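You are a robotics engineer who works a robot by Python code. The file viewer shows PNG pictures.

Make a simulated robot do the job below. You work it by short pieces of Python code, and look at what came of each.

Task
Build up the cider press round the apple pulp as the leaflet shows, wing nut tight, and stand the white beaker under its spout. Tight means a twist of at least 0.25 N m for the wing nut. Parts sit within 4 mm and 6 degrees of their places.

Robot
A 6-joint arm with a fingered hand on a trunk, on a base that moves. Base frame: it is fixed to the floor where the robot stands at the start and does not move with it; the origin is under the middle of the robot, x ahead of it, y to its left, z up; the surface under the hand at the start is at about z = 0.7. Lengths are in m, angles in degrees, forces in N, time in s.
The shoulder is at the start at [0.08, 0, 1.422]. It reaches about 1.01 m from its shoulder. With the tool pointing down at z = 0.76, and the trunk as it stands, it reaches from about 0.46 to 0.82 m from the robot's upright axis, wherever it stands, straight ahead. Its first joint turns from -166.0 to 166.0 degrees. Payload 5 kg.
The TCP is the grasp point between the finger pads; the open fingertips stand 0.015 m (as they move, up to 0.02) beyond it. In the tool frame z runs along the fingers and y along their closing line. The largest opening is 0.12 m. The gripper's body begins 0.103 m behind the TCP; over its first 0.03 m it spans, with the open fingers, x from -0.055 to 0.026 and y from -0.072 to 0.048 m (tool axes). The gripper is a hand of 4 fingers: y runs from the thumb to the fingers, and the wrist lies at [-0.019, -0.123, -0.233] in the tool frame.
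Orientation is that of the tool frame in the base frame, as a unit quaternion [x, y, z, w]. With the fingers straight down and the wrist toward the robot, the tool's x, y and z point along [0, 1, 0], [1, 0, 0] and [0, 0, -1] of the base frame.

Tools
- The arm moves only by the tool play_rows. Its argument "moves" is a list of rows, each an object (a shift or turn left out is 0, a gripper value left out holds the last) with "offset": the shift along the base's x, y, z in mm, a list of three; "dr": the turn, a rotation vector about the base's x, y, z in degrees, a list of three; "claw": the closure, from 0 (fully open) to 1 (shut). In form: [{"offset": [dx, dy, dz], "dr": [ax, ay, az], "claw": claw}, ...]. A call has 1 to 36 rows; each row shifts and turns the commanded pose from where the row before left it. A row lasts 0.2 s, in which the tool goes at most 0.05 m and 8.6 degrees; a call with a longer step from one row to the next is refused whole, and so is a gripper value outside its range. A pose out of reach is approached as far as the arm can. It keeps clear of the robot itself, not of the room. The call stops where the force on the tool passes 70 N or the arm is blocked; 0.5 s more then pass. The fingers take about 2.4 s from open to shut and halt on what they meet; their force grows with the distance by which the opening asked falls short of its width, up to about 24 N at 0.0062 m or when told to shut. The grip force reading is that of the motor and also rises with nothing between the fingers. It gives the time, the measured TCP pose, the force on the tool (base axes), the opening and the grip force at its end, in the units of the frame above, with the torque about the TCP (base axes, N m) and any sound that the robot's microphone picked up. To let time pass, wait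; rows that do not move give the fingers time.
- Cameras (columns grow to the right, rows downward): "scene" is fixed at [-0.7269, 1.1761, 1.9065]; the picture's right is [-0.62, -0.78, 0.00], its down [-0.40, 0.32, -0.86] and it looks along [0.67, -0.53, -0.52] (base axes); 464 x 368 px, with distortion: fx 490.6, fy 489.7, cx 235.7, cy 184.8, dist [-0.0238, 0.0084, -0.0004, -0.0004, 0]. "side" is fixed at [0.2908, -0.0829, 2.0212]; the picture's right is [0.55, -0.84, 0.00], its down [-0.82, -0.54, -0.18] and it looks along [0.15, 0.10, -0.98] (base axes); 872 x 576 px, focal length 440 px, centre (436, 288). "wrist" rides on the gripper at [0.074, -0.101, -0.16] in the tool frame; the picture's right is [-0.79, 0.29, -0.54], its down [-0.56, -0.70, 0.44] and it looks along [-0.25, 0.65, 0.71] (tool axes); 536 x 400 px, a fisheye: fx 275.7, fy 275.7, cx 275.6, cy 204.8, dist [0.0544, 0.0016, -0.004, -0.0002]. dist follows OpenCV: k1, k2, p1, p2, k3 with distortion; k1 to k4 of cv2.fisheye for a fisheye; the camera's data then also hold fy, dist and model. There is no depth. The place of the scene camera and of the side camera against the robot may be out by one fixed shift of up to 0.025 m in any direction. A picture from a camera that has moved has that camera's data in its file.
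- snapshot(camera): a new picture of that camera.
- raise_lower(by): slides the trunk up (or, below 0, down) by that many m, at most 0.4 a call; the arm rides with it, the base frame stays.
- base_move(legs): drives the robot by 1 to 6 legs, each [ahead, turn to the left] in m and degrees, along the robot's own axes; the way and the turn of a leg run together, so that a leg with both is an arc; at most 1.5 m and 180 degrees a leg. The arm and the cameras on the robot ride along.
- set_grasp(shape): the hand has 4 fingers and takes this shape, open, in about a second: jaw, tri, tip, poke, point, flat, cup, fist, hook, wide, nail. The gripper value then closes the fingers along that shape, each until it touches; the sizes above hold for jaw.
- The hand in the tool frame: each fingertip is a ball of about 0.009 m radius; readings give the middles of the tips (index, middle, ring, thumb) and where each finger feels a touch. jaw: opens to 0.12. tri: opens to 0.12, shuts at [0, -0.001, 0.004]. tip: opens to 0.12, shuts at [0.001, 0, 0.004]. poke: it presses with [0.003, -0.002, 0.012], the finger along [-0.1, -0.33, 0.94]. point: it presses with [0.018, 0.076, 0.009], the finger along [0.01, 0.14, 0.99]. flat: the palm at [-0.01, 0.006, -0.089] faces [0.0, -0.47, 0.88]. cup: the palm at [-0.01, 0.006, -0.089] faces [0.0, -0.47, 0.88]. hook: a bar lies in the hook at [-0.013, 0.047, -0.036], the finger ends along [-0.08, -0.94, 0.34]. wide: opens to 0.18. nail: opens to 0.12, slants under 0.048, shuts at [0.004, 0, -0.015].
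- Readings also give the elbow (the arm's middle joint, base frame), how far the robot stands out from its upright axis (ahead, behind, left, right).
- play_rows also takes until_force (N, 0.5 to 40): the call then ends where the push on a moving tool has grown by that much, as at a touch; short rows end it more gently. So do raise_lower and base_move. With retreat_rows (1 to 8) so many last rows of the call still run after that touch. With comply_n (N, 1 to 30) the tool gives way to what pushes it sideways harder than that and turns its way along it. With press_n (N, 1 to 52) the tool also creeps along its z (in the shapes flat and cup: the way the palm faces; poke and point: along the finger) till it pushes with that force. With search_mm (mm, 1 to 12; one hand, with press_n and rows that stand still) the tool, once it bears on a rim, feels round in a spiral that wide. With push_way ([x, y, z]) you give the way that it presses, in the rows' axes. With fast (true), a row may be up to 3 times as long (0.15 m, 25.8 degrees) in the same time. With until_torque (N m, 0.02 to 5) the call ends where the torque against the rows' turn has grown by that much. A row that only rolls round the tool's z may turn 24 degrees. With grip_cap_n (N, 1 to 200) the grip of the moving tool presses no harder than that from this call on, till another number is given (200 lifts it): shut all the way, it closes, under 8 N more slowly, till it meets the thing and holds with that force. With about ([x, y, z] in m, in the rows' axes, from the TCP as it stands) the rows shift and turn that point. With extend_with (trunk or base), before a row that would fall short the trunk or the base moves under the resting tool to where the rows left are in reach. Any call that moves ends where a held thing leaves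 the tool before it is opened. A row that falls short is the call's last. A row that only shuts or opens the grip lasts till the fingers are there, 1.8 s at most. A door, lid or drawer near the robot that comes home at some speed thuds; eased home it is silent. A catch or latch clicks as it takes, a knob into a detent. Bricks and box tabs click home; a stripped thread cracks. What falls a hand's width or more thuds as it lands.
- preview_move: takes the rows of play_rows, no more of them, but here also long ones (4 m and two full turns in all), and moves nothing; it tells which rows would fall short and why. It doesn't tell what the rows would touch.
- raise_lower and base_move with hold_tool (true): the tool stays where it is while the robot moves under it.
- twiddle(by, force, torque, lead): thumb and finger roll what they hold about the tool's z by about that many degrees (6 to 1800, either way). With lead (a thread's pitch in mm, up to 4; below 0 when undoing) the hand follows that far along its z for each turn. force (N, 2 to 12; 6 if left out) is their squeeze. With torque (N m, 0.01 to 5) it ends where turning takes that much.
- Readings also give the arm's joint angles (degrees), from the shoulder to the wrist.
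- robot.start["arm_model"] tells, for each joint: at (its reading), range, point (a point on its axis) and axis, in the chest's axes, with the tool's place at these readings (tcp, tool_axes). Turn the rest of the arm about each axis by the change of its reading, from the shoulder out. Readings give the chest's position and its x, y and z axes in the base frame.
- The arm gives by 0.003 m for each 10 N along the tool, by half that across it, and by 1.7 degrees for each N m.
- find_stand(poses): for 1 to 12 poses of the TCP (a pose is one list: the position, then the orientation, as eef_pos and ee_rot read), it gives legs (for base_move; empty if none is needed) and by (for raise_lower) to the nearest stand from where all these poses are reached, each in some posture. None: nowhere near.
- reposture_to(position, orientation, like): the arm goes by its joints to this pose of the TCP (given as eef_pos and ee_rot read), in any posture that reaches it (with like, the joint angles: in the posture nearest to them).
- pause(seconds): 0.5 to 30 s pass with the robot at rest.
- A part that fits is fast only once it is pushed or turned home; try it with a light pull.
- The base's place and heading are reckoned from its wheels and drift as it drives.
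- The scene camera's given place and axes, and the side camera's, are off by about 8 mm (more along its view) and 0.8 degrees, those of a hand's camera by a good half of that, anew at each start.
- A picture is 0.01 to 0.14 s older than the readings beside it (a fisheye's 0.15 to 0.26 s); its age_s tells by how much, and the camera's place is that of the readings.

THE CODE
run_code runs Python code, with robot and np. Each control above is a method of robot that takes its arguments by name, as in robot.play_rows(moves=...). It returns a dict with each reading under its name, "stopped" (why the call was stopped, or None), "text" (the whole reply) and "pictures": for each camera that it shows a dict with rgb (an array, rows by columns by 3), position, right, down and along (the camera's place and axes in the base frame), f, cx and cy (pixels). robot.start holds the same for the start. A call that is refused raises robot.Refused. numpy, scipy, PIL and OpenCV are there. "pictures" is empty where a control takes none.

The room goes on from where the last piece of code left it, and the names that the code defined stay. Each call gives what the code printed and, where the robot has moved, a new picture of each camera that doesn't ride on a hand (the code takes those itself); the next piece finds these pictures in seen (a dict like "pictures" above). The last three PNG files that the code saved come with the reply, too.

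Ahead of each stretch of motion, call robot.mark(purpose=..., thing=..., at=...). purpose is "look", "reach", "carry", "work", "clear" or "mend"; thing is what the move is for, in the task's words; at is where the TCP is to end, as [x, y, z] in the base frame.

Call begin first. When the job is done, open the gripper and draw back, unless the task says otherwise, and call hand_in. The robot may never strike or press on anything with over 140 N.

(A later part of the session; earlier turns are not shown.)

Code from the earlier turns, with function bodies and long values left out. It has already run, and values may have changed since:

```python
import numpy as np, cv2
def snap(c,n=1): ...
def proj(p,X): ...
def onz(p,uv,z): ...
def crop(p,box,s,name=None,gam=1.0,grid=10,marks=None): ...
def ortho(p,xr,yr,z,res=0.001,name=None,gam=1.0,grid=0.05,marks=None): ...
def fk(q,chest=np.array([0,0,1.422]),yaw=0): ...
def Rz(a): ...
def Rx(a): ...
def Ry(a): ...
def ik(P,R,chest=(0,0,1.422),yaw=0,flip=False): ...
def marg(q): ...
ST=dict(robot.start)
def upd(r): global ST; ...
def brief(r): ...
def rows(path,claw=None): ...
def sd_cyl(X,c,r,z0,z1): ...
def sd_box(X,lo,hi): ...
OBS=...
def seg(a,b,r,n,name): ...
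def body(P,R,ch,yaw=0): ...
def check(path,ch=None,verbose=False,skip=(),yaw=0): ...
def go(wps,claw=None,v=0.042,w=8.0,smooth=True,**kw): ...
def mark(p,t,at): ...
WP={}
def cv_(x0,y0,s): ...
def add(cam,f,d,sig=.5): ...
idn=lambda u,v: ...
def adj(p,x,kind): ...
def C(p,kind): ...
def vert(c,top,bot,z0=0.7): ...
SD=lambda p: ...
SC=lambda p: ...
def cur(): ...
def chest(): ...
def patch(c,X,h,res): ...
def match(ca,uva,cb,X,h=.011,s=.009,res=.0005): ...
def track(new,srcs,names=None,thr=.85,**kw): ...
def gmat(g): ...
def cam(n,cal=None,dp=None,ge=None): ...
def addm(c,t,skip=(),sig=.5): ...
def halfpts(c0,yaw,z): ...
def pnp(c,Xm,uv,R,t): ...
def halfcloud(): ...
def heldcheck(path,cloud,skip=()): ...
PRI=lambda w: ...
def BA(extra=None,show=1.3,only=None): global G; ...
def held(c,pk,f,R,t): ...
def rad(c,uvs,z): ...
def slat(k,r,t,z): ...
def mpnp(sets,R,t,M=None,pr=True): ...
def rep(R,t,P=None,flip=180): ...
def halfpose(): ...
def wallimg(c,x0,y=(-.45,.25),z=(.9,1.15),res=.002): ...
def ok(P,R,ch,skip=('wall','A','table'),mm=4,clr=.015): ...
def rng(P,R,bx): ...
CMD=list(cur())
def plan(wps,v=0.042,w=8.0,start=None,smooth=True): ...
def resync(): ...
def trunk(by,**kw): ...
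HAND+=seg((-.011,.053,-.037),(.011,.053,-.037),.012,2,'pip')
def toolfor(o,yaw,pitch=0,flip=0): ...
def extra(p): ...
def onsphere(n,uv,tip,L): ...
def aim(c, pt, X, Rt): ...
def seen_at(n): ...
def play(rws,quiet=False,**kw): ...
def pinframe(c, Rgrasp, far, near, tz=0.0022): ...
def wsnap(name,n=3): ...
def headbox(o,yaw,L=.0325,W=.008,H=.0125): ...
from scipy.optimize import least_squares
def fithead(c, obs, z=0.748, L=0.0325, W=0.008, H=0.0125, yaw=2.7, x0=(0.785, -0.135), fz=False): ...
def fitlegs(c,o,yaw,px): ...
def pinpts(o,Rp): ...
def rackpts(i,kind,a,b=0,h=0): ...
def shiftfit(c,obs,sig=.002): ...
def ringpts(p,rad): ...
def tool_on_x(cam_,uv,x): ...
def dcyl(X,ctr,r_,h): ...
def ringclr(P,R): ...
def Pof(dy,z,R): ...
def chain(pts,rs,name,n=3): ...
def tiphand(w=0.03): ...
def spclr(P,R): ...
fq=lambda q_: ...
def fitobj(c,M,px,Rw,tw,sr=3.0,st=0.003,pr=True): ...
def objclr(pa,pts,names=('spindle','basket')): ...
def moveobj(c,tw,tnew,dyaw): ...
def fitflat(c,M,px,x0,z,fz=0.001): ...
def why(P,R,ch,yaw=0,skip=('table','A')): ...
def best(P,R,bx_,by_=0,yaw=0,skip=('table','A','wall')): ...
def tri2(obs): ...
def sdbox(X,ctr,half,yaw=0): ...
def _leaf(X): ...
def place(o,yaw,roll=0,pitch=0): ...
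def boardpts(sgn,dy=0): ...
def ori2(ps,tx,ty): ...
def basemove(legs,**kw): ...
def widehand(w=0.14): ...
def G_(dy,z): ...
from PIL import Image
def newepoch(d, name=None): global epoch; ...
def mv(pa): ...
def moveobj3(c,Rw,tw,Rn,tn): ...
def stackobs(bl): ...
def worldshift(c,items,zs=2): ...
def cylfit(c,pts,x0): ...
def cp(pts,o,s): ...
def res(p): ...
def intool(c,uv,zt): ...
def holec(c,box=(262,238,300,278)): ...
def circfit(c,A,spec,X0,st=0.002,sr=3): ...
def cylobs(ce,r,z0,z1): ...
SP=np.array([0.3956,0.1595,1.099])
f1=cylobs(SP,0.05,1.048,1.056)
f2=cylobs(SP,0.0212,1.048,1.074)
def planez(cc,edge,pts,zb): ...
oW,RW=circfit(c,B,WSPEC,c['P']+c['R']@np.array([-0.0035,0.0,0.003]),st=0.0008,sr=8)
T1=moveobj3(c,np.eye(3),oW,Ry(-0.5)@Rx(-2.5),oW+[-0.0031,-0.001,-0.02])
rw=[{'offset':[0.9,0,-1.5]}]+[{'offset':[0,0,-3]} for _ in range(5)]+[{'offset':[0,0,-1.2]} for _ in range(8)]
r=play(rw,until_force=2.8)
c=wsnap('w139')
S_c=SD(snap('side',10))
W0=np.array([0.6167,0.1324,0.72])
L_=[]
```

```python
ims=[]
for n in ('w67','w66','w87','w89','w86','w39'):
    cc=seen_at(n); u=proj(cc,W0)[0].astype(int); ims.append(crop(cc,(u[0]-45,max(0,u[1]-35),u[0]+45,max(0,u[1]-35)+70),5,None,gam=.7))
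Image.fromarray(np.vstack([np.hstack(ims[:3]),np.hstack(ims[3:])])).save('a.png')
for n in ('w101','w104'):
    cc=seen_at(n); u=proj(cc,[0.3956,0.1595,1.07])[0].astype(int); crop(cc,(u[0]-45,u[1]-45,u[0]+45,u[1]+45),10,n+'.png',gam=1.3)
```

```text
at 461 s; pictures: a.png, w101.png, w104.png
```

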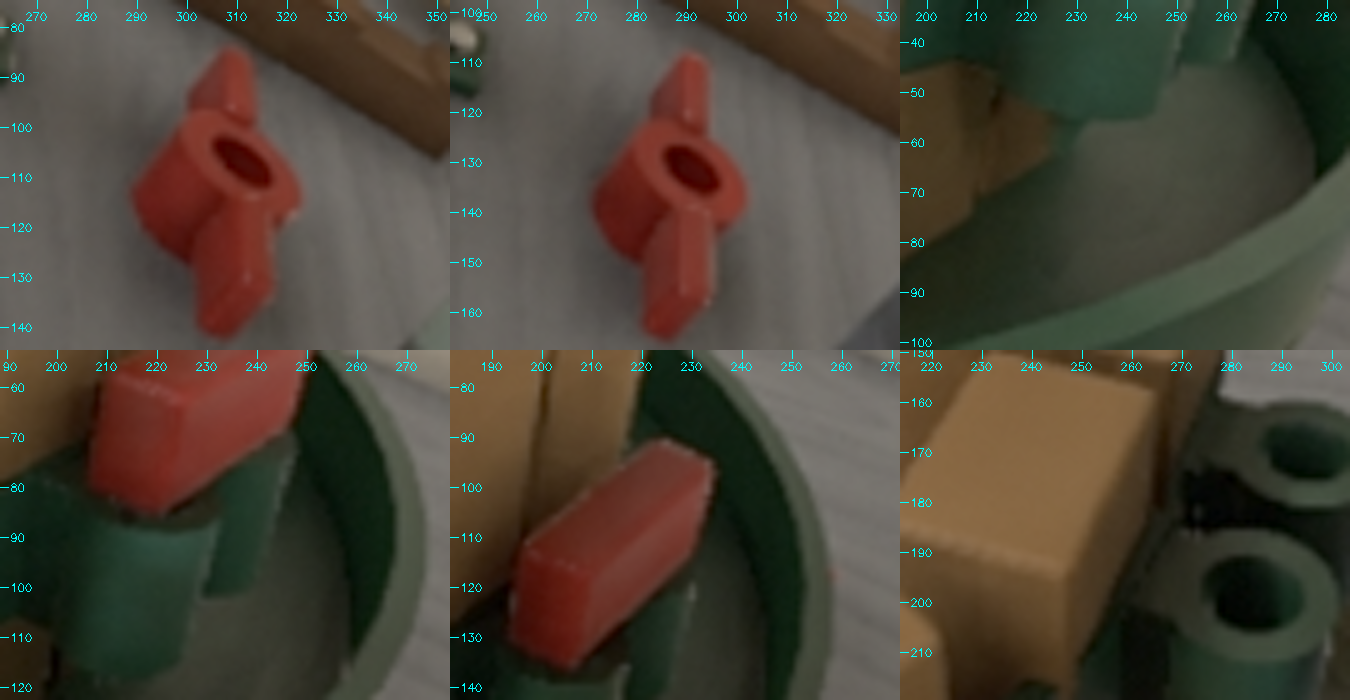

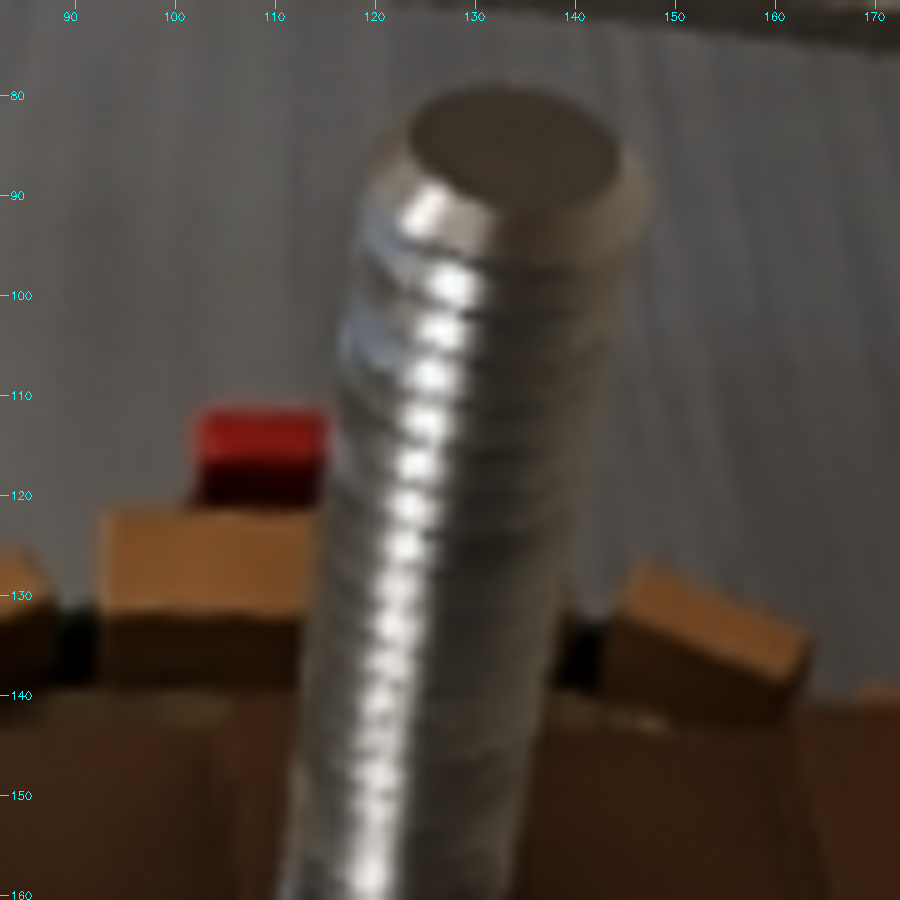

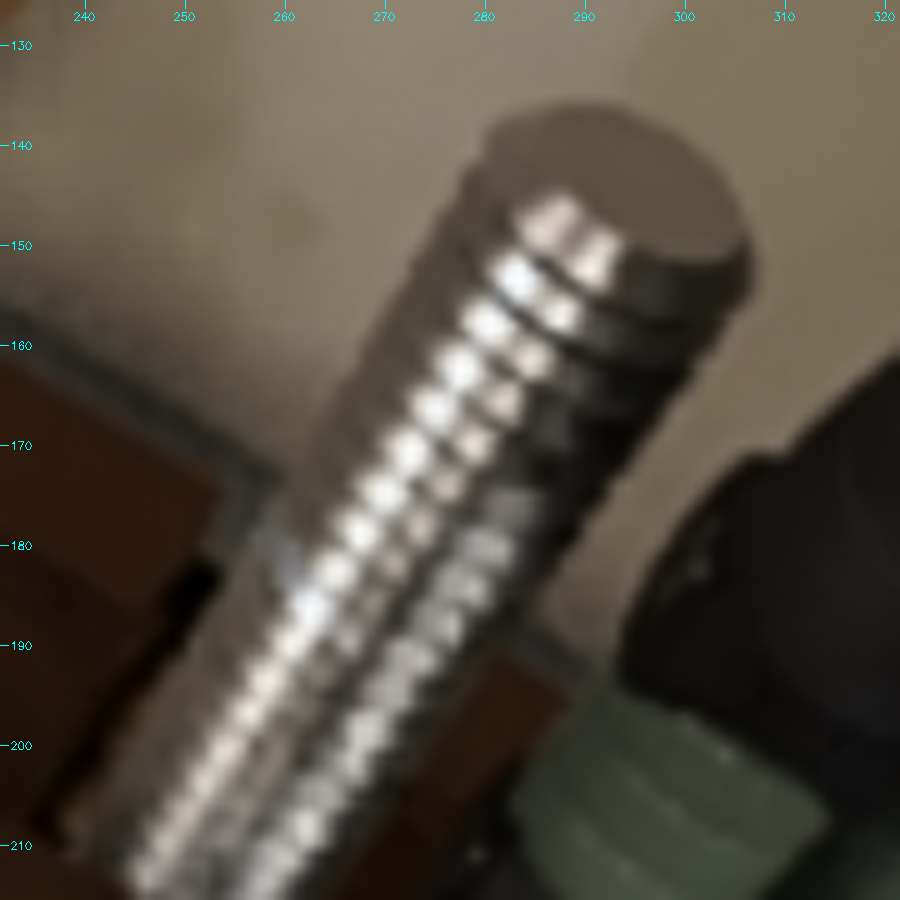

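```python
NUT=np.array([0.6165,0.1322,0.722]); cy=chest()[1]
def bestclr(P,R,bx,zs=np.arange(1.16,1.565,.02)):
    out=[]
    for z in zs:
        q,S=body(np.array(P),R,np.array([bx,cy,z]))
        if q is None or marg(q)<8 or q[3]<24: continue
        X=np.array([s[0] for s in S]);rr=np.array([s[1] for s in S])
        d=min((OBS[n](X)-rr).min() for n in ('spindle','tray','basket','stack','plate','wall','ledge'))
        out.append((round(d*1000),round(z,2)))
    return (max(out),out[0][1],out[-1][1]) if out else None
for nm,w_,ors in (('tips',0.135,[(91,0,0),(91,4,0),(91,3,-10),(91,3,10),(-89,0,0)]),('hub',0.06,[(36,0,0),(36,0,12),(36,4,15)])):
    HAND[:]=widehand(w_)
    for o in ors: print(nm,o,[bestclr(NUT,ori2(*o),bx) for bx in (-0.1,-0.05,0,0.06)])
HAND[:]=widehand(0.11)
for bx in (-0.1,-0.15,-0.2,-0.25):
    for z in (1.5,1.555):
        okp=[]
        for ps in range(-90,131,10):
            q,S=body(np.array([0.394,0.161,1.118]),ori2(ps,0,0),np.array([bx,cy,z]))
            if q is not None and marg(q)>4 and fk(q,np.zeros(3))[2][3][0]>0.017: okp.append(ps)
        print(bx,z,okp[:1],okp[-1:])
```

```text
tips (91, 0, 0) [((9, np.float64(1.3)), np.float64(1.16), np.float64(1.3)), ((24, np.float64(1.38)), np.float64(1.18), np.float64(1.38)), ((35, np.float64(1.44)), np.float64(1.22), np.float64(1.44)), ((44, np.float64(1.5)), np.float64(1.26), np.float64(1.5))]
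tips (91, 4, 0) [((-2, np.float64(1.3)), np.float64(1.16), np.float64(1.3)), ((15, np.float64(1.38)), np.float64(1.18), np.float64(1.38)), ((25, np.float64(1.44)), np.float64(1.22), np.float64(1.44)), ((34, np.float64(1.5)), np.float64(1.26), np.float64(1.5))]
tips (91, 3, -10) [((18, np.float64(1.38)), np.float64(1.16), np.float64(1.38)), ((24, np.float64(1.44)), np.float64(1.16), np.float64(1.44)), ((24, np.float64(1.5)), np.float64(1.18), np.float64(1.5)), ((24, np.float64(1.54)), np.float64(1.2), np.float64(1.54))]
tips (91, 3, 10) [((-4, np.float64(1.2)), np.float64(1.16), np.float64(1.2)), ((17, np.float64(1.32)), np.float64(1.2), np.float64(1.32)), ((20, np.float64(1.38)), np.float64(1.26), np.float64(1.38)), ((36, np.float64(1.46)), np.float64(1.3), np.float64(1.46))]
tips (-89, 0, 0) [((-57, np.float64(1.28)), np.float64(1.22), np.float64(1.28)), ((-56, np.float64(1.34)), np.float64(1.28), np.float64(1.36)), ((-56, np.float64(1.42)), np.float64(1.32), np.float64(1.42)), ((-48, np.float64(1.46)), np.float64(1.36), np.float64(1.48))]
hub (36, 0, 0) [((-19, np.float64(1.46)), np.float64(1.16), np.float64(1.46)), ((-19, np.float64(1.5)), np.float64(1.16), np.float64(1.5)), ((-19, np.float64(1.54)), np.float64(1.16), np.float64(1.54)), ((-19, np.float64(1.56)), np.float64(1.16), np.float64(1.56))]
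hub (36, 0, 12) [((10, np.float64(1.42)), np.float64(1.16), np.float64(1.42)), ((10, np.float64(1.46)), np.float64(1.16), np.float64(1.46)), ((10, np.float64(1.52)), np.float64(1.16), np.float64(1.52)), ((10, np.float64(1.56)), np.float64(1.16), np.float64(1.56))]
hub (36, 4, 15) [((17, np.float64(1.38)), np.float64(1.16), np.float64(1.38)), ((23, np.float64(1.44)), np.float64(1.16), np.float64(1.44)), ((25, np.float64(1.5)), np.float64(1.16), np.float64(1.5)), ((25, np.float64(1.54)), np.float64(1.16), np.float64(1.54))]
-0.1 1.5 [-10] [50]
-0.1 1.555 [-30] [70]
-0.15 1.5 [-20] [60]
-0.15 1.555 [-40] [80]
-0.2 1.5 [-30] [70]
-0.2 1.555 [-40] [80]
-0.25 1.5 [-40] [80]
-0.25 1.555 [-50] [90]
at 461 s; pictures: none, as the robot has not moved
```

```python
HAND[:]=widehand(0.135)
for o in [(87,0,-10),(87,-1,-13),(87,0,-16)]: print(o,[(z,why(NUT,ori2(*o),(chest()[0],cy,z))) for z in (1.36,1.38,1.40,1.42)])
HAND[:]=widehand(0.11)
for ty in (-10,-13):
    okp=[]
    for ps in range(-90,131,5):
        q,S=body(np.array([0.394,0.161,1.118]),ori2(ps,0,ty),np.array([chest()[0],cy,1.555]))
        if q is not None and marg(q)>4 and fk(q,np.zeros(3))[2][3][0]>0.017: okp.append(ps)
    print(ty,okp[0],okp[-1])
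c99=seen_at('w99')
print(onz(c99,cp([(675,125),(395,730),(510,480),(300,985)],(60,240),7),0.727))
Xp=onz(c99,cp([(128,730),(200,540),(380,464),(620,590),(670,750),(600,930),(440,1008),(180,890)],(60,240),7),0.726); s=least_squares(lambda p:np.hypot(*(Xp[:,:2]-p[:2]).T)-p[2],[.61,.13,.02],x_scale=.001); print(s.x)
Xp=onz(c99,cp([(256,720),(390,590),(535,740),(400,868),(295,625),(495,635)],(60,240),7),0.726); s=least_squares(lambda p:np.hypot(*(Xp[:,:2]-p[:2]).T)-p[2],[.61,.13,.02],x_scale=.001); print(s.x)
c67=seen_at('w67'); u0=proj(c67,W0)[0].astype(int)
mkn=np.array([[0.6165+.0205*np.cos(t),0.1322+.0205*np.sin(t),z] for t in np.arange(0,6.28,.4) for z in (0.70,0.726)]+[[0.6165+sx*.006,0.1322+sy*.055,z] for sx in (-1,1) for sy in (-1,1) for z in (0.704,0.728)])
_=crop(c67,(u0[0]-35,u0[1]-35,u0[0]+35,u0[1]+35),14,'a.png',gam=.7,marks=mkn)
```

```text
(87, 0, -10) [(1.36, (38, 40, {'tray': (18, 'cam'), 'basket': (9, 'fore')})), (1.38, (29, 31, {'tray': (18, 'cam'), 'basket': (17, 'fore')})), (1.4, None), (1.42, None)]
(87, -1, -13) [(1.36, (42, 44, {'tray': (12, 'cam'), 'basket': (9, 'fore')})), (1.38, (35, 37, {'tray': (12, 'cam'), 'basket': (13, 'fore')})), (1.4, (25, 27, {'tray': (12, 'cam'), 'basket': (21, 'fore')})), (1.42, None)]
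(87, 0, -16) [(1.36, (46, 50, {'tray': (4, 'cam'), 'basket': (6, 'fore')})), (1.38, (41, 43, {'tray': (4, 'cam'), 'basket': (6, 'fore')})), (1.4, (34, 36, {'tray': (4, 'cam'), 'basket': (10, 'fore')})), (1.42, (21, 23, {'tray': (4, 'cam'), 'basket': (21, 'fore')}))]
-10 -20 85
-13 -15 90
[[0.6152 0.1858 0.727 ]
 [0.6165 0.1315 0.727 ]
 [0.6163 0.1525 0.727 ]
 [0.6176 0.1119 0.727 ]]
[0.6168 0.1318 0.02  ]
[0.6164 0.1318 0.0102]
at 461 s; pictures: a.png
```

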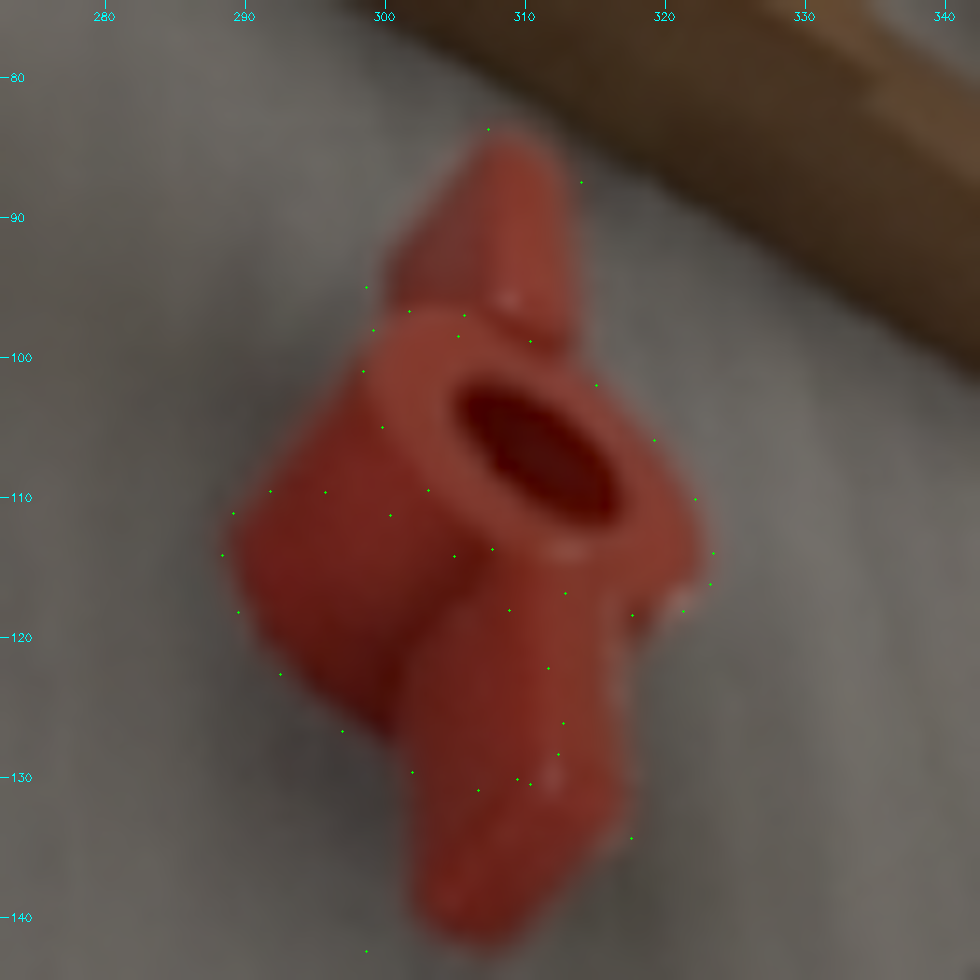

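```python
NUT=np.array([0.6166,0.1320,0.718]); 
f3=cylobs(SP,0.022,1.07,1.0745); OBS['plate']=lambda X:np.minimum(np.minimum(f1(X),f2(X)),f3(X))
HAND[:]=widehand(0.13)
Rk=ori2(88,0,-5)
for z in (1.44,1.46,1.47): print(z,why(NUT+[0,0,.003],Rk,(chest()[0]+0.1,cy,z),skip=()))
P0,R0_=CMD[0].copy(),CMD[1].copy()
HAND[:]=widehand(0.065)
pa0=plan([(P0+[0,0,0.05],ori2(12,0,-2),.02)]); check(pa0)
S1=(pa0[-1][0]+[0.1,0,0],pa0[-1][1]); ch1=chest()+[0.1,0,0]
print([why(pa0[-1][0]+[0.1*s,0,0],pa0[-1][1],chest()+[0.1*s,0,0]) for s in (.2,.4,.6,1)])
HAND[:]=widehand(0.13); dz=-0.08
pa=plan([((0.585,0.145,1.06),ori2(50,0,-4)),((0.615,0.132,0.93),Rk),(NUT+[0,0,0.055-dz],Rk)],start=S1); check(pa,ch1)
check([(NUT+[0,0,h],Rk) for h in (0.055,0.03,0.003)],ch1+[0,0,dz])
```

```text
1.44 (44, 46, {'table': (10, 'index'), 'basket': (19, 'fore')})
1.46 (36, 38, {'table': (10, 'index')})
1.47 (31, 33, {'table': (10, 'index')})
rows 5 joint margin (np.float64(12.0), 5, array([ -23.,    3.,    0.,  135.,   -8., -101.,    6.])) elbow (np.float64(0.094), np.float64(0.006), 0) {'spindle': (0.021, 'middle', 2), 'stack': (0.016, 'index', 0), 'plate': (0.008, 'middle', 1)}
[(12, 135, {'spindle': (22, 'thumb')}), (12, 135, {'spindle': (17, 'thumb')}), (12, 135, {'spindle': (17, 'thumb')}), (12, 135, {})]
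rows 14 joint margin (np.float64(12.0), 0, array([ -23.,    3.,    0.,  135.,   -8., -101.,    6.])) elbow (np.float64(0.133), np.float64(0.023), 0) {'spindle': (0.024, 'thumb', 0), 'stack': (0.036, 'thumb', 4), 'plate': (0.039, 'thumb', 2)}
rows 2 joint margin (np.float64(36.4), 2, array([  -0.,   29.,    0.,   38.,   41.,  -67., -106.])) elbow (np.float64(0.281), np.float64(0.002), 0) {'tray': (0.033, 'cam', 2), 'table': (0.01, 'index', 2), 'basket': (0.031, 'fore', 2), 'stack': (0.033, 'fore', 1)}
at 461 s; pictures: none, as the robot has not moved
```

```python
mark('clear','washer',pa0[-1][0])
r=play([{'claw':0.635}]+rows(pa0,0.635),grip_cap_n=12); print(r.get('touch'))
_=crop(SC(snap('scene',6)),(235,135,295,195),14,'b.png',gam=.7)
if not r['stopped'] and r['grip_width']>0.06:
    mark('reach','wing nut',NUT)
    r=basemove([[0.10,0]])
    dz=-0.07
    pa=plan([((0.585,0.145,1.06),ori2(50,0,-4)),((0.615,0.132,0.93),Rk),(NUT+[0,0,0.055-dz],Rk)]); check(pa)
    pv=robot.preview_move(moves=rows(pa))['text']; print(pv[:40])
    if 'every row' in pv and not r['stopped']:
        rw=rows(pa)
        for k,d in enumerate(rw): d['claw']=0.635 if k<3 else 0.274
        r=play(rw)
        if not r['stopped']: trunk(dz)
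        upd(robot.pause(seconds=0.5))
        c=wsnap('w140'); print(c['P'],c['Pr'],CMD[0],ST['fingertips'])
        _=crop(c,(170,180,350,370),6,'a.png',gam=.7,marks=mkn)
```

```text
t 463.8 stop: None P [0.3919 0.1634 1.1281] zax [ 0.0065 -0.0363 -0.9993] yax [ 0.9794  0.2021 -0.001 ] F [-0.1, -0.1, 0.2] T [0.0, -0.01, 0.01] w 0.0644 g 0.0 chest 1.5397
    joint angles: [-23.5, 3.1, 0.0, 134.9, -8.9, -101.6, 6.2]
    joints allow a turn about the tool's z of: [40.0, -60.0]
    off cmd mm [ 1.2 -1.2  1.1] deg [-0.1  0.  -0.3]
None
t 465.4 stop: None P [0.493  0.1633 1.1265] zax [ 0.0052 -0.0379 -0.9993] yax [ 0.9799  0.1993 -0.0025] F [-0.1, 0.7, 0.0] T [0.0, 0.06, 0.0] w 0.0644 g 0.0 chest 1.5394
    joint angles: [-23.5, 3.1, 0.0, 134.8, -8.9, -101.6, 6.2]
    base [0.0023, -0.0023, -0.3] chest [0.0043 0.0029 1.5394]
rows 14 joint margin (np.float64(12.2), 0, array([ -23.,    3.,    0.,  135.,   -9., -101.,    6.])) elbow (np.float64(0.133), np.float64(0.023), 0) {'spindle': (0.023, 'thumb', 0), 'stack': (0.036, 'thumb', 4), 'plate': (0.039, 'thumb', 2)}
every row is in reach
fingertips at the 
t 468.9 stop: None P [0.6149 0.1271 0.8428] zax [ 0.0878 -0.0039 -0.9961] yax [ 0.0395  0.9992 -0.0004] F [0.0, -0.6, -0.1] T [0.02, 0.0, -0.02] w 0.127 g 0.1 chest 1.5404
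    joint angles: [-0.6, 24.4, 0.0, 53.8, 38.2, -75.1, -98.4]
    joints allow a turn about the tool's z of: [190.0, -30.0]
    off cmd mm [-1.7 -4.9 -0.2] deg [-0.  -0.  -0.3]
t 470.2 stop: None P [0.6161 0.1282 0.7756] zax [ 0.0878 -0.0059 -0.9961] yax [ 0.0396  0.9992 -0.0024] F [0.3, 0.2, -0.8] T [0.03, -0.01, -0.02] w 0.127 g 0.1 chest 1.4701
    joint angles: [-0.6, 24.5, 0.0, 53.7, 38.2, -75.1, -98.4]
    off cmd mm [-0.5 -3.8  2.6]
[0.6154 0.1291 0.7744] [0.6162 0.1283 0.7754] [0.6166 0.132  0.773 ] [[0.0061, 0.0707, 0.0029], [-0.0137, 0.0736, 0.0023], [-0.0364, 0.0747, -0.0033], [-0.0001, -0.0756, -0.0001]]
at 471 s; pictures: scene, side, b.png, a.png
```

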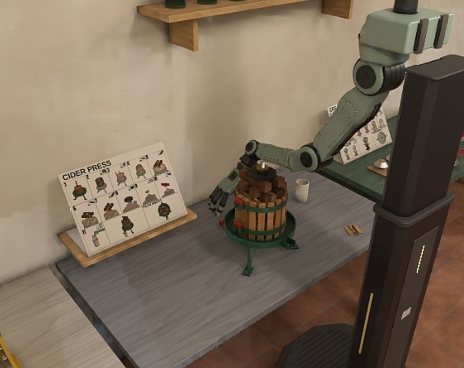

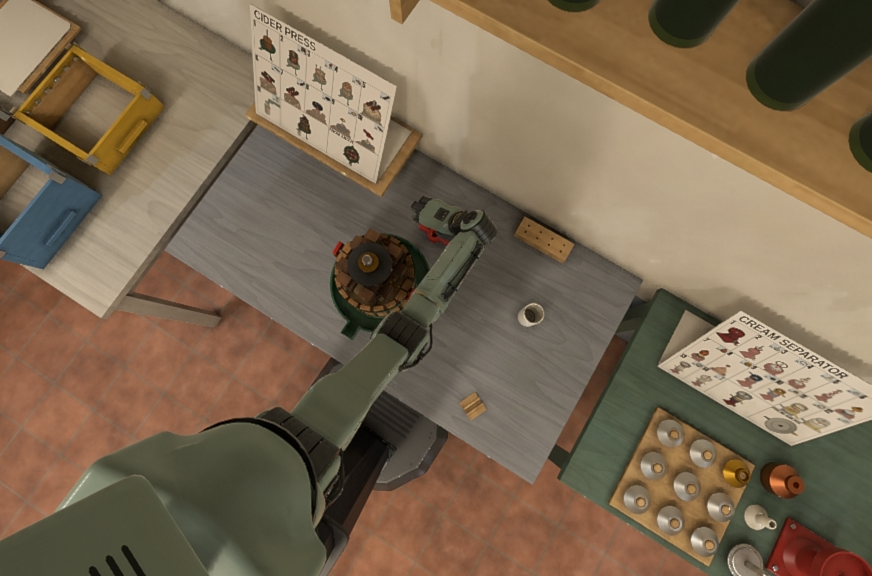

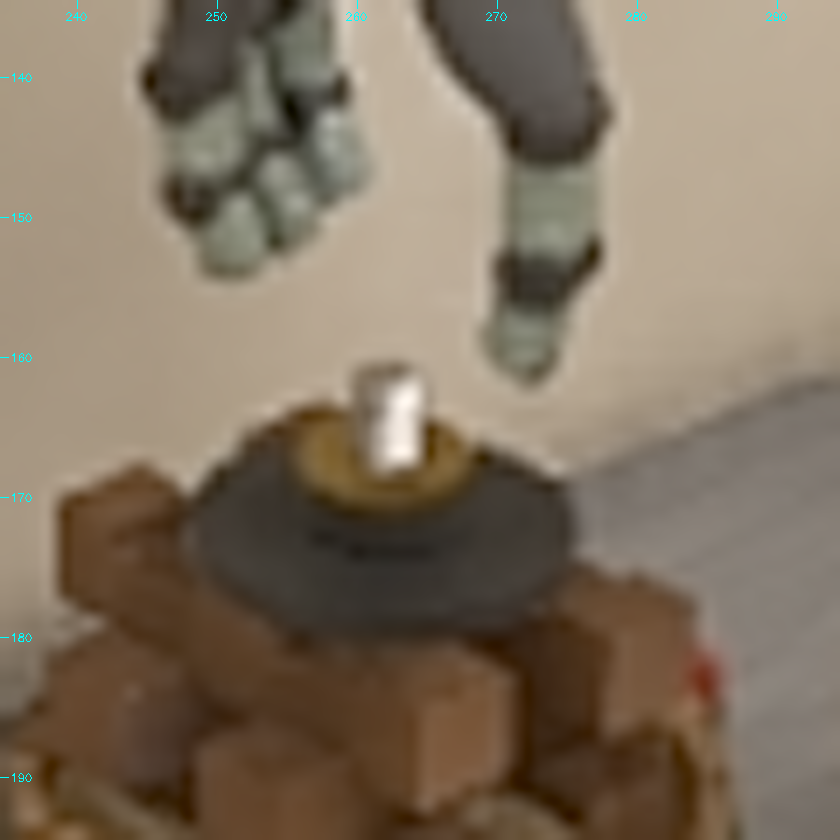

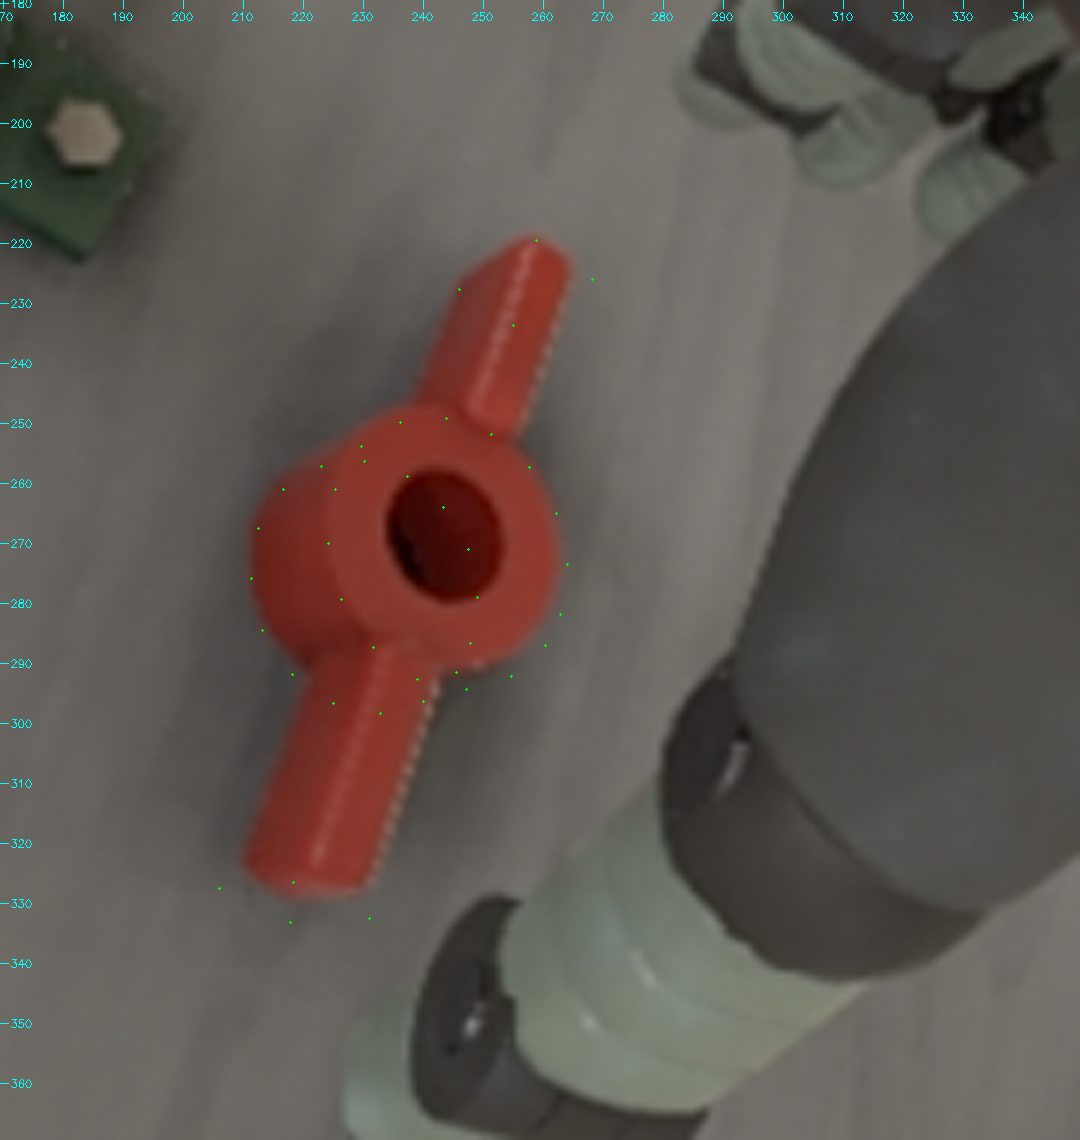

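```python
o_=(170,180)
A={'hole':cp([(386,525),(435,467),(503,540),(455,604),(400,480),(485,490),(405,575),(490,590)],o_,6),'hub':cp([(410,403),(345,450),(328,520),(345,600),(520,445),(561,545),(530,640),(470,672)],o_,6),'hubb':cp([(250,560),(265,500),(265,625),(305,665)],o_,6)}
NSPEC={'hole':(0,0.0102),'hub':(0,0.020),'hubb':(-0.026,0.020)}
oN,_=circfit(c,A,NSPEC,np.array([0.6166,0.133,0.725]),st=0.0015,sr=0.2)
Xr=onz(c,cp([(572,270),(522,435),(441,680),(375,885)],o_,6),oN[2]); print(Xr)
yN=np.degrees(np.arctan2(*(Xr[0]-Xr[3])[[1,0]])); print(yN)
print(onz(c,cp([(548,243),(340,890)],o_,6),oN[2]+.001)-oN)
Rk=ori2(yN-3.3,-0.8,-5)
NP=np.array([0.0038,0,0.0035])
T1=aim(c,NP,oN+[0,0,-0.008+0.012],Rk); print(T1[0]-CMD[0])
pa=plan([(T1[0]+[0,0,0.01],T1[1],.018),(T1[0],T1[1],.006)])
r=play(rows(pa,0.30)+[{}])
c=wsnap('w141'); print(c['P'],c['Pr'],CMD[0],r['fingertips'])
_=crop(c,(190,160,370,370),6,'a.png',gam=.7)
```

```text
circ [0.6146 0.1339 0.7266] tilt [ 0.1 -0. ] [ 0.2  0.  -0.6  0.3  0.5 -0.1 -0.1  0.3  0.3 -0.  -0.3  0.5  0.5  0.2  0.2  0.5 -0.1 -0.2  0.2 -0.7]
[[0.6189 0.1874 0.7266]
 [0.6205 0.1552 0.7266]
 [0.6214 0.1132 0.7266]
 [0.6223 0.082  0.7266]]
91.84191007238023
[[-0.0018  0.0545  0.001 ]
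 [ 0.0027 -0.0548  0.001 ]]
[ 0.0026  0.0047 -0.0399]
t 472.6 stop: None P [0.6178 0.1336 0.7341] zax [ 0.0881  0.0126 -0.996 ] yax [0.0268 0.9995 0.015 ] F [-0.2, 0.2, 0.2] T [-0.03, 0.01, 0.0] w 0.1255 g 0.2 chest 1.4702
    joint angles: [-0.7, 29.5, 0.0, 37.5, 41.6, -67.0, -106.6]
    joints allow a turn about the tool's z of: [180.0, -10.0]
    off cmd mm [-1.4 -3.   1. ] deg [ 0.1  0.  -0.4]
[0.6186 0.1333 0.7342] [0.6178 0.1336 0.7341] [0.6192 0.1367 0.7331] [[0.0077, 0.072, 0.003], [-0.0135, 0.0728, 0.0023], [-0.0363, 0.0727, -0.0019], [0.0, -0.0728, 0.0011]]
at 473 s; pictures: scene, side, a.png
```

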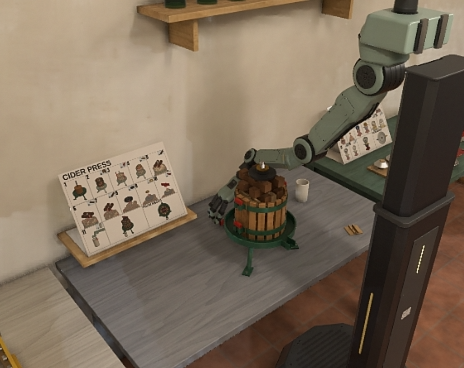

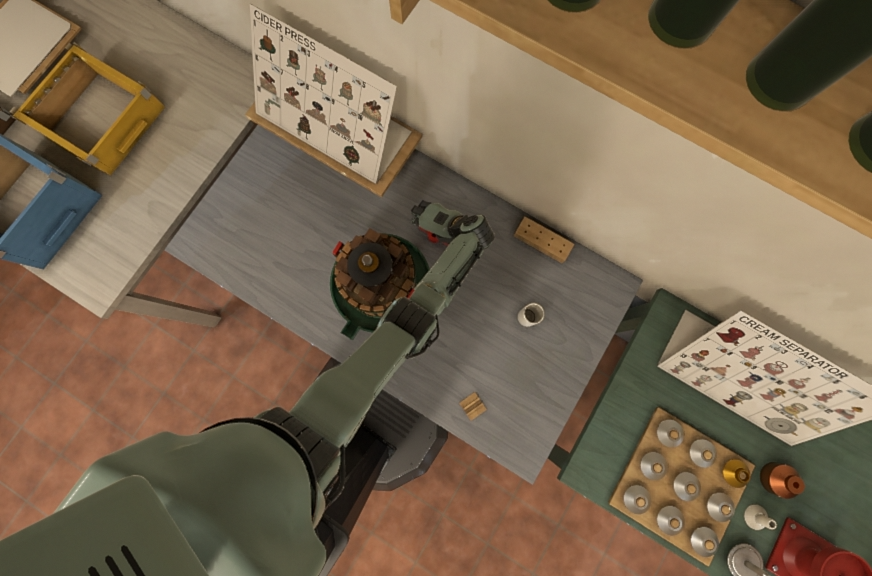

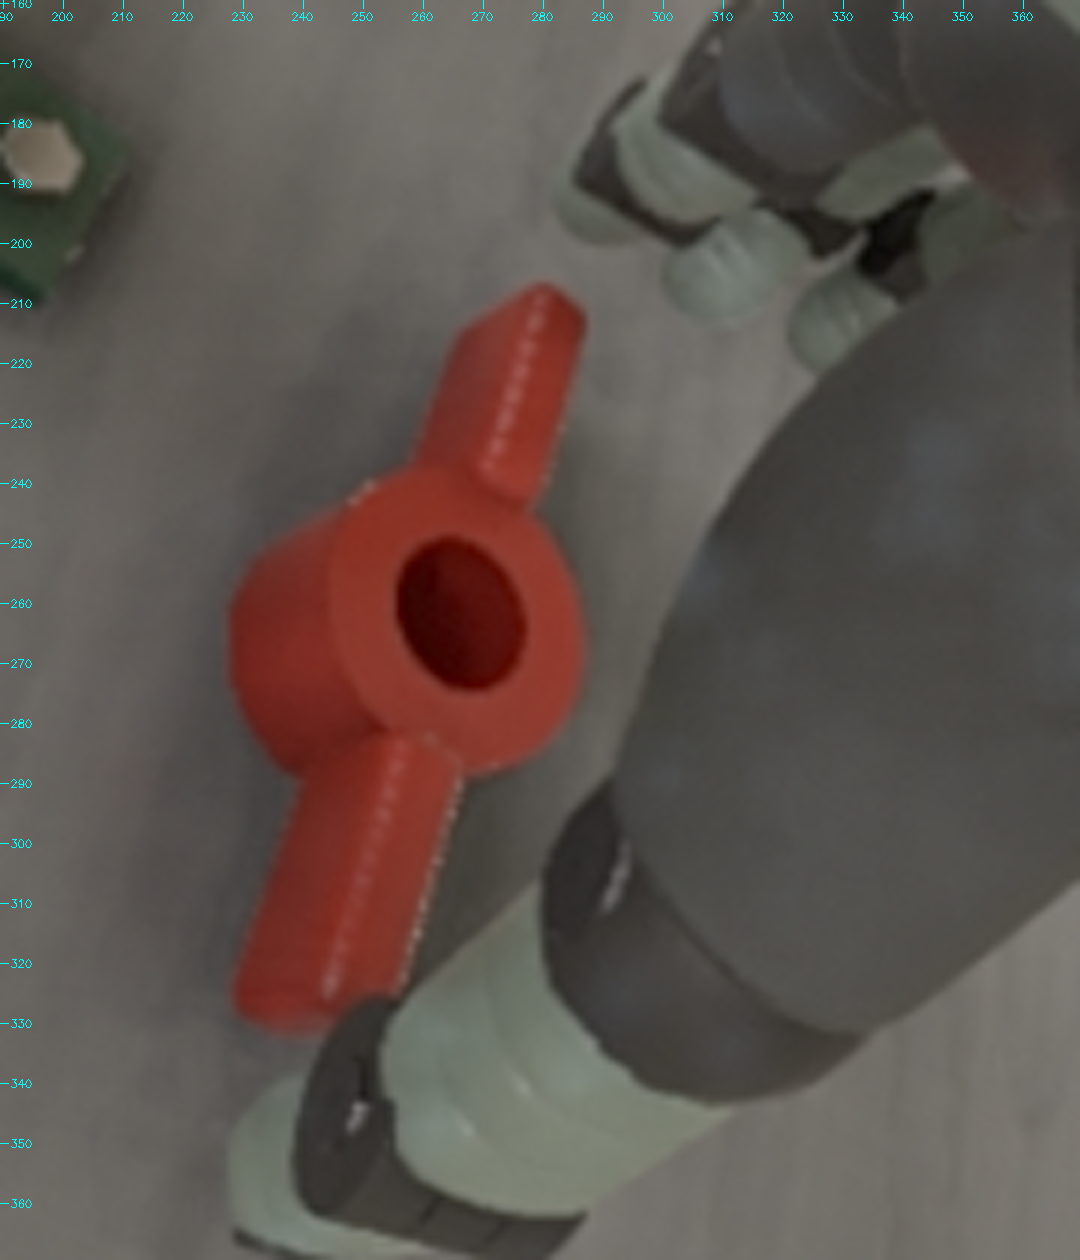

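```python
o_=(190,160)
A={'hole':cp([(396,600),(450,535),(527,625),(475,691),(412,550),(500,560),(420,660),(515,668)],o_,6),'hub':cp([(410,468),(350,510),(327,590),(345,680),(540,515),(586,635),(555,735),(470,778)],o_,6),'hubb':cp([(227,640),(245,570),(250,725),(298,776)],o_,6)}
oN2,_=circfit(c,A,NSPEC,oN,st=0.001,sr=0.2)
Xr=onz(c,cp([(588,330),(540,505),(465,785),(410,975)],o_,6),oN2[2]); yN2=np.degrees(np.arctan2(*(Xr[0]-Xr[3])[[1,0]])); print(yN2)
tips=np.array(ST['fingertips']); Tw=c['P']+tips@c['R'].T
print(proj(c,Tw),cp([(598,200),(712,282),(835,330),(283,1165)],o_,6))
print([np.round(Rz(-yN2)@(t-oN2),4) for t in Tw])
print([intool(c,u,t[2]) for u,t in zip(cp([(598,200),(712,282),(835,330),(283,1165)],o_,6),tips)])
```

```text
circ [0.6156 0.1326 0.7266] tilt [ 0.2 -0. ] [ 0.   0.1 -0.2 -0.1  0.2 -0.1 -0.3 -0.3 -0.3 -0.1  0.1  0.8  0.5 -0.1 -0.1  1.2 -0.2  0.1 -0.4 -0.7]
91.71010898327867
[[290.1918 190.8555]
 [308.7192 202.8551]
 [329.7578 214.3146]
 [241.8046 354.8825]] [[289.1667 192.8333]
 [308.1667 206.5   ]
 [328.6667 214.5   ]
 [236.6667 353.6667]]
[array([0.073 , 0.0002, 0.0052]), array([ 0.0725, -0.0209,  0.0078]), array([ 0.071 , -0.0432,  0.0139]), array([-0.0721,  0.0011,  0.0053])]
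[array([0.008 , 0.0691, 0.003 ]), array([-0.014 ,  0.0684,  0.0023]), array([-0.0351,  0.0716, -0.0019]), array([ 0.0035, -0.0734,  0.0011])]
at 473 s; pictures: none, as the robot has not moved
```

```python
d=Rz(yN2)@[-0.0004,-0.0006,0]*1000
r=play([{'offset':[d[0],d[1],-5]},{'offset':[0,0,-5]},{'offset':[0,0,-3]}])
if not r.get('touch'):
    r=play([{'claw':0.44},{'claw':0.44}],grip_cap_n=12)
c=wsnap('w142'); print(c['P'],c['Pr'],CMD[0],r['fingertips'])
_=crop(c,(190,160,370,370),6,'a.png',gam=.7)
```

```text
t 473.5 stop: None P [0.6205 0.1326 0.7216] zax [ 0.0881  0.0126 -0.996 ] yax [0.0268 0.9995 0.015 ] F [0.3, 0.5, 0.3] T [0.0, -0.04, 0.01] w 0.1255 g 0.1 chest 1.4702
    joint angles: [-0.7, 32.8, 0.0, 28.8, 43.3, -63.1, -110.6]
    joints allow a turn about the tool's z of: [170.0, 0.0]
    off cmd mm [ 0.6 -3.7  1.5] deg [ 0.1  0.  -0.4]
t 474.8 stop: None P [0.6195 0.132  0.721 ] zax [ 0.0881  0.0105 -0.9961] yax [0.0289 0.9995 0.0131] F [-0.3, -1.6, 0.4] T [-0.04, 0.02, 0.0] w 0.1075 g 7.9 chest 1.4701
    mean force: [-0.11, -0.13, 0.22]
    touch: [[0.0078, 0.0545, -0.0049], -, -, [0.0007, -0.0547, -0.0086]]
    joint angles: [-0.7, 32.7, 0.0, 29.1, 43.1, -63.1, -110.4]
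    joints allow a turn about the tool's z of: [170.0, 0.0]
    off cmd mm [-0.4 -4.3  0.9] deg [-0.   0.  -0.5]
[0.6193 0.1322 0.7211] [0.6195 0.132  0.721 ] [0.6199 0.1363 0.7201] [[0.0082, 0.0624, 0.0051], [-0.0139, 0.063, 0.0049], [-0.0358, 0.0582, 0.0003], [-0.0004, -0.0655, 0.0029]]
at 475 s; pictures: scene, side, a.png
```

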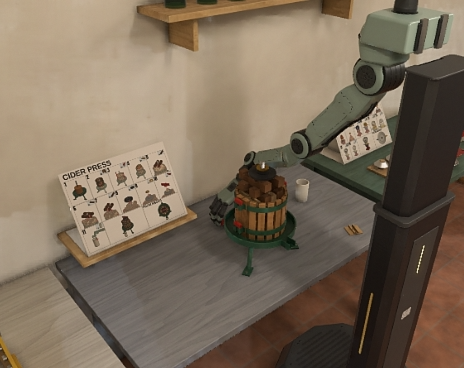

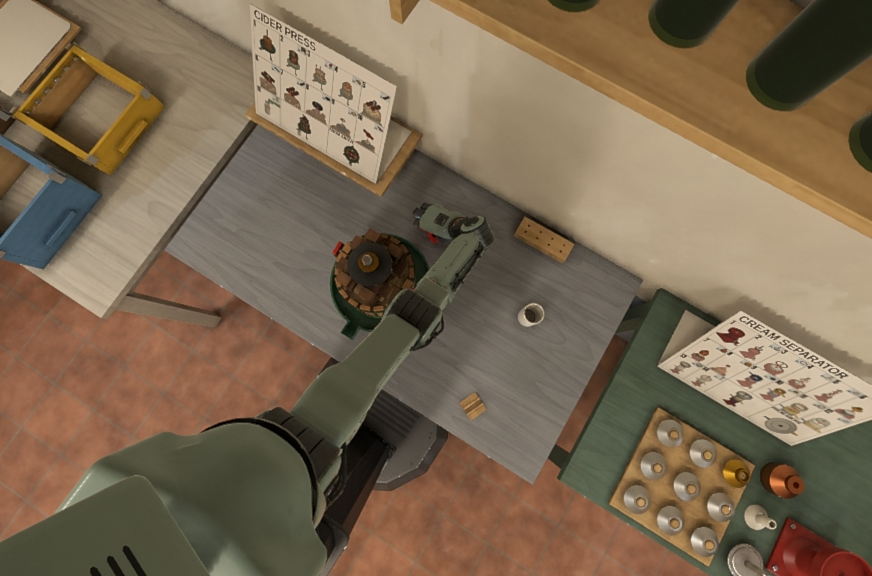

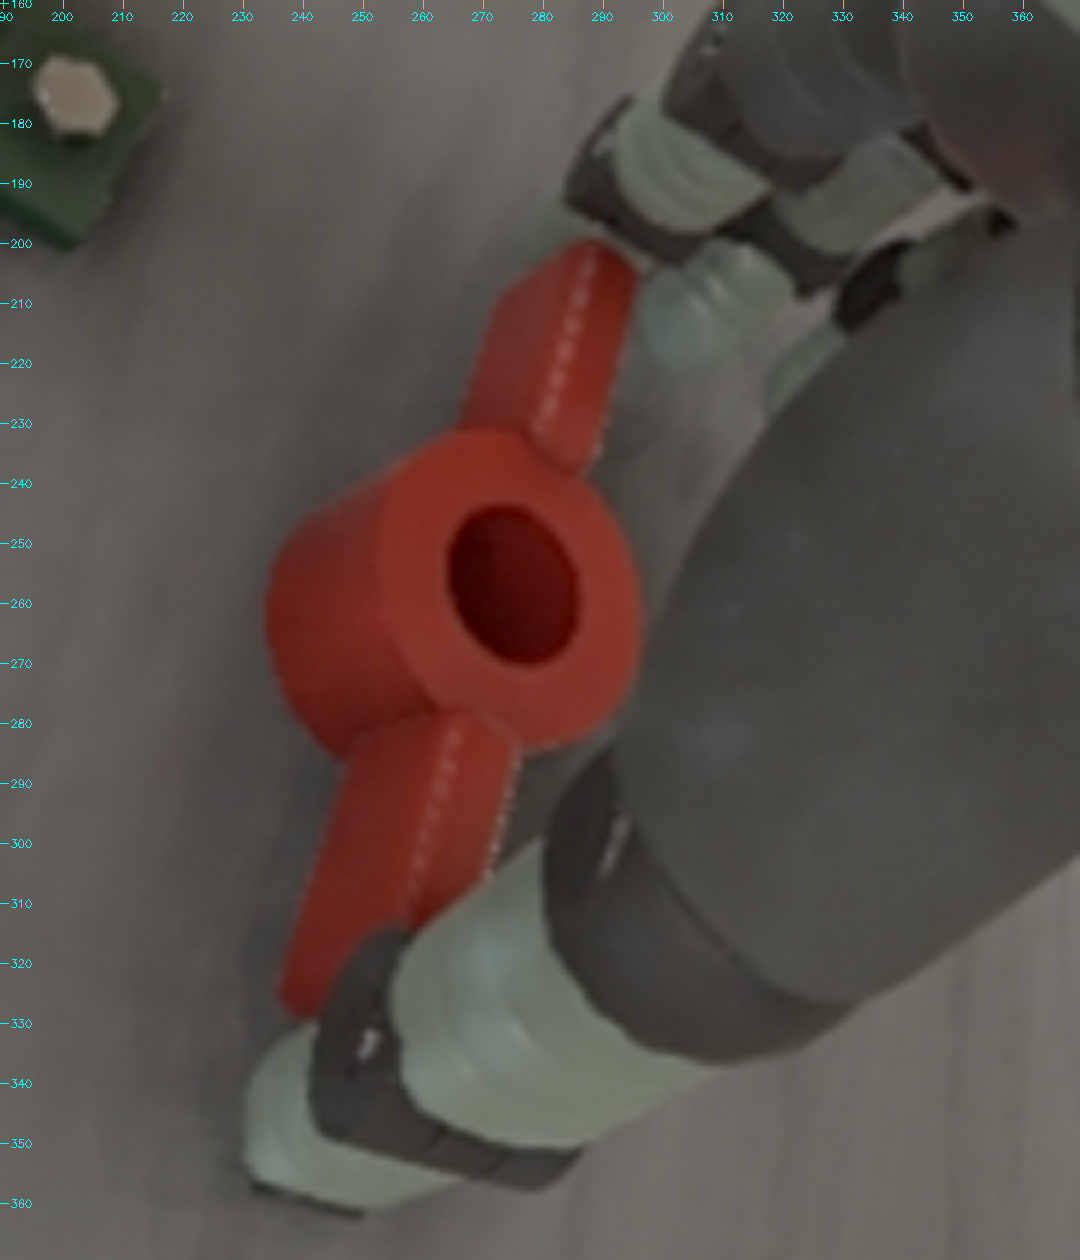

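```python
mark('carry','wing nut',[0.394,0.161,1.115])
r=play([{'claw':0.47},{'offset':[0,0,3]},{'offset':[0,0,7]},{'offset':[0,0,8]},{'offset':[0,0,2]},{},{}],grip_cap_n=13)
c=wsnap('w143'); print(c['P'],c['Pr'],CMD[0],r['fingertips'])
_=crop(c,(190,160,370,370),6,'a.png',gam=.7)
```

```text
t 476.7 stop: None P [0.6193 0.1313 0.7406] zax [ 0.0881  0.0126 -0.996 ] yax [0.0268 0.9995 0.015 ] F [0.0, 0.2, -3.2] T [0.01, -0.03, -0.04] w 0.1046 g 13.3 chest 1.4701
    mean force: [-0.12, 0.05, -2.55]
    touch: [[0.0073, 0.0557, -0.0023], -, -, [0.0021, -0.0538, -0.0091]]
    joint angles: [-0.5, 28.7, 0.0, 40.1, 41.1, -68.4, -105.4]
    joints allow a turn about the tool's z of: [180.0, -10.0]
    off cmd mm [-0.6 -5.   0.5] deg [ 0.1  0.  -0.4]
[0.6187 0.1317 0.7406] [0.6193 0.1313 0.7406] [0.6199 0.1363 0.7401] [[0.008, 0.0623, 0.004], [-0.0137, 0.0583, 0.0048], [-0.0348, 0.0575, -0.0004], [0.0012, -0.0625, 0.0044]]
at 477 s; pictures: scene, side, a.png
```

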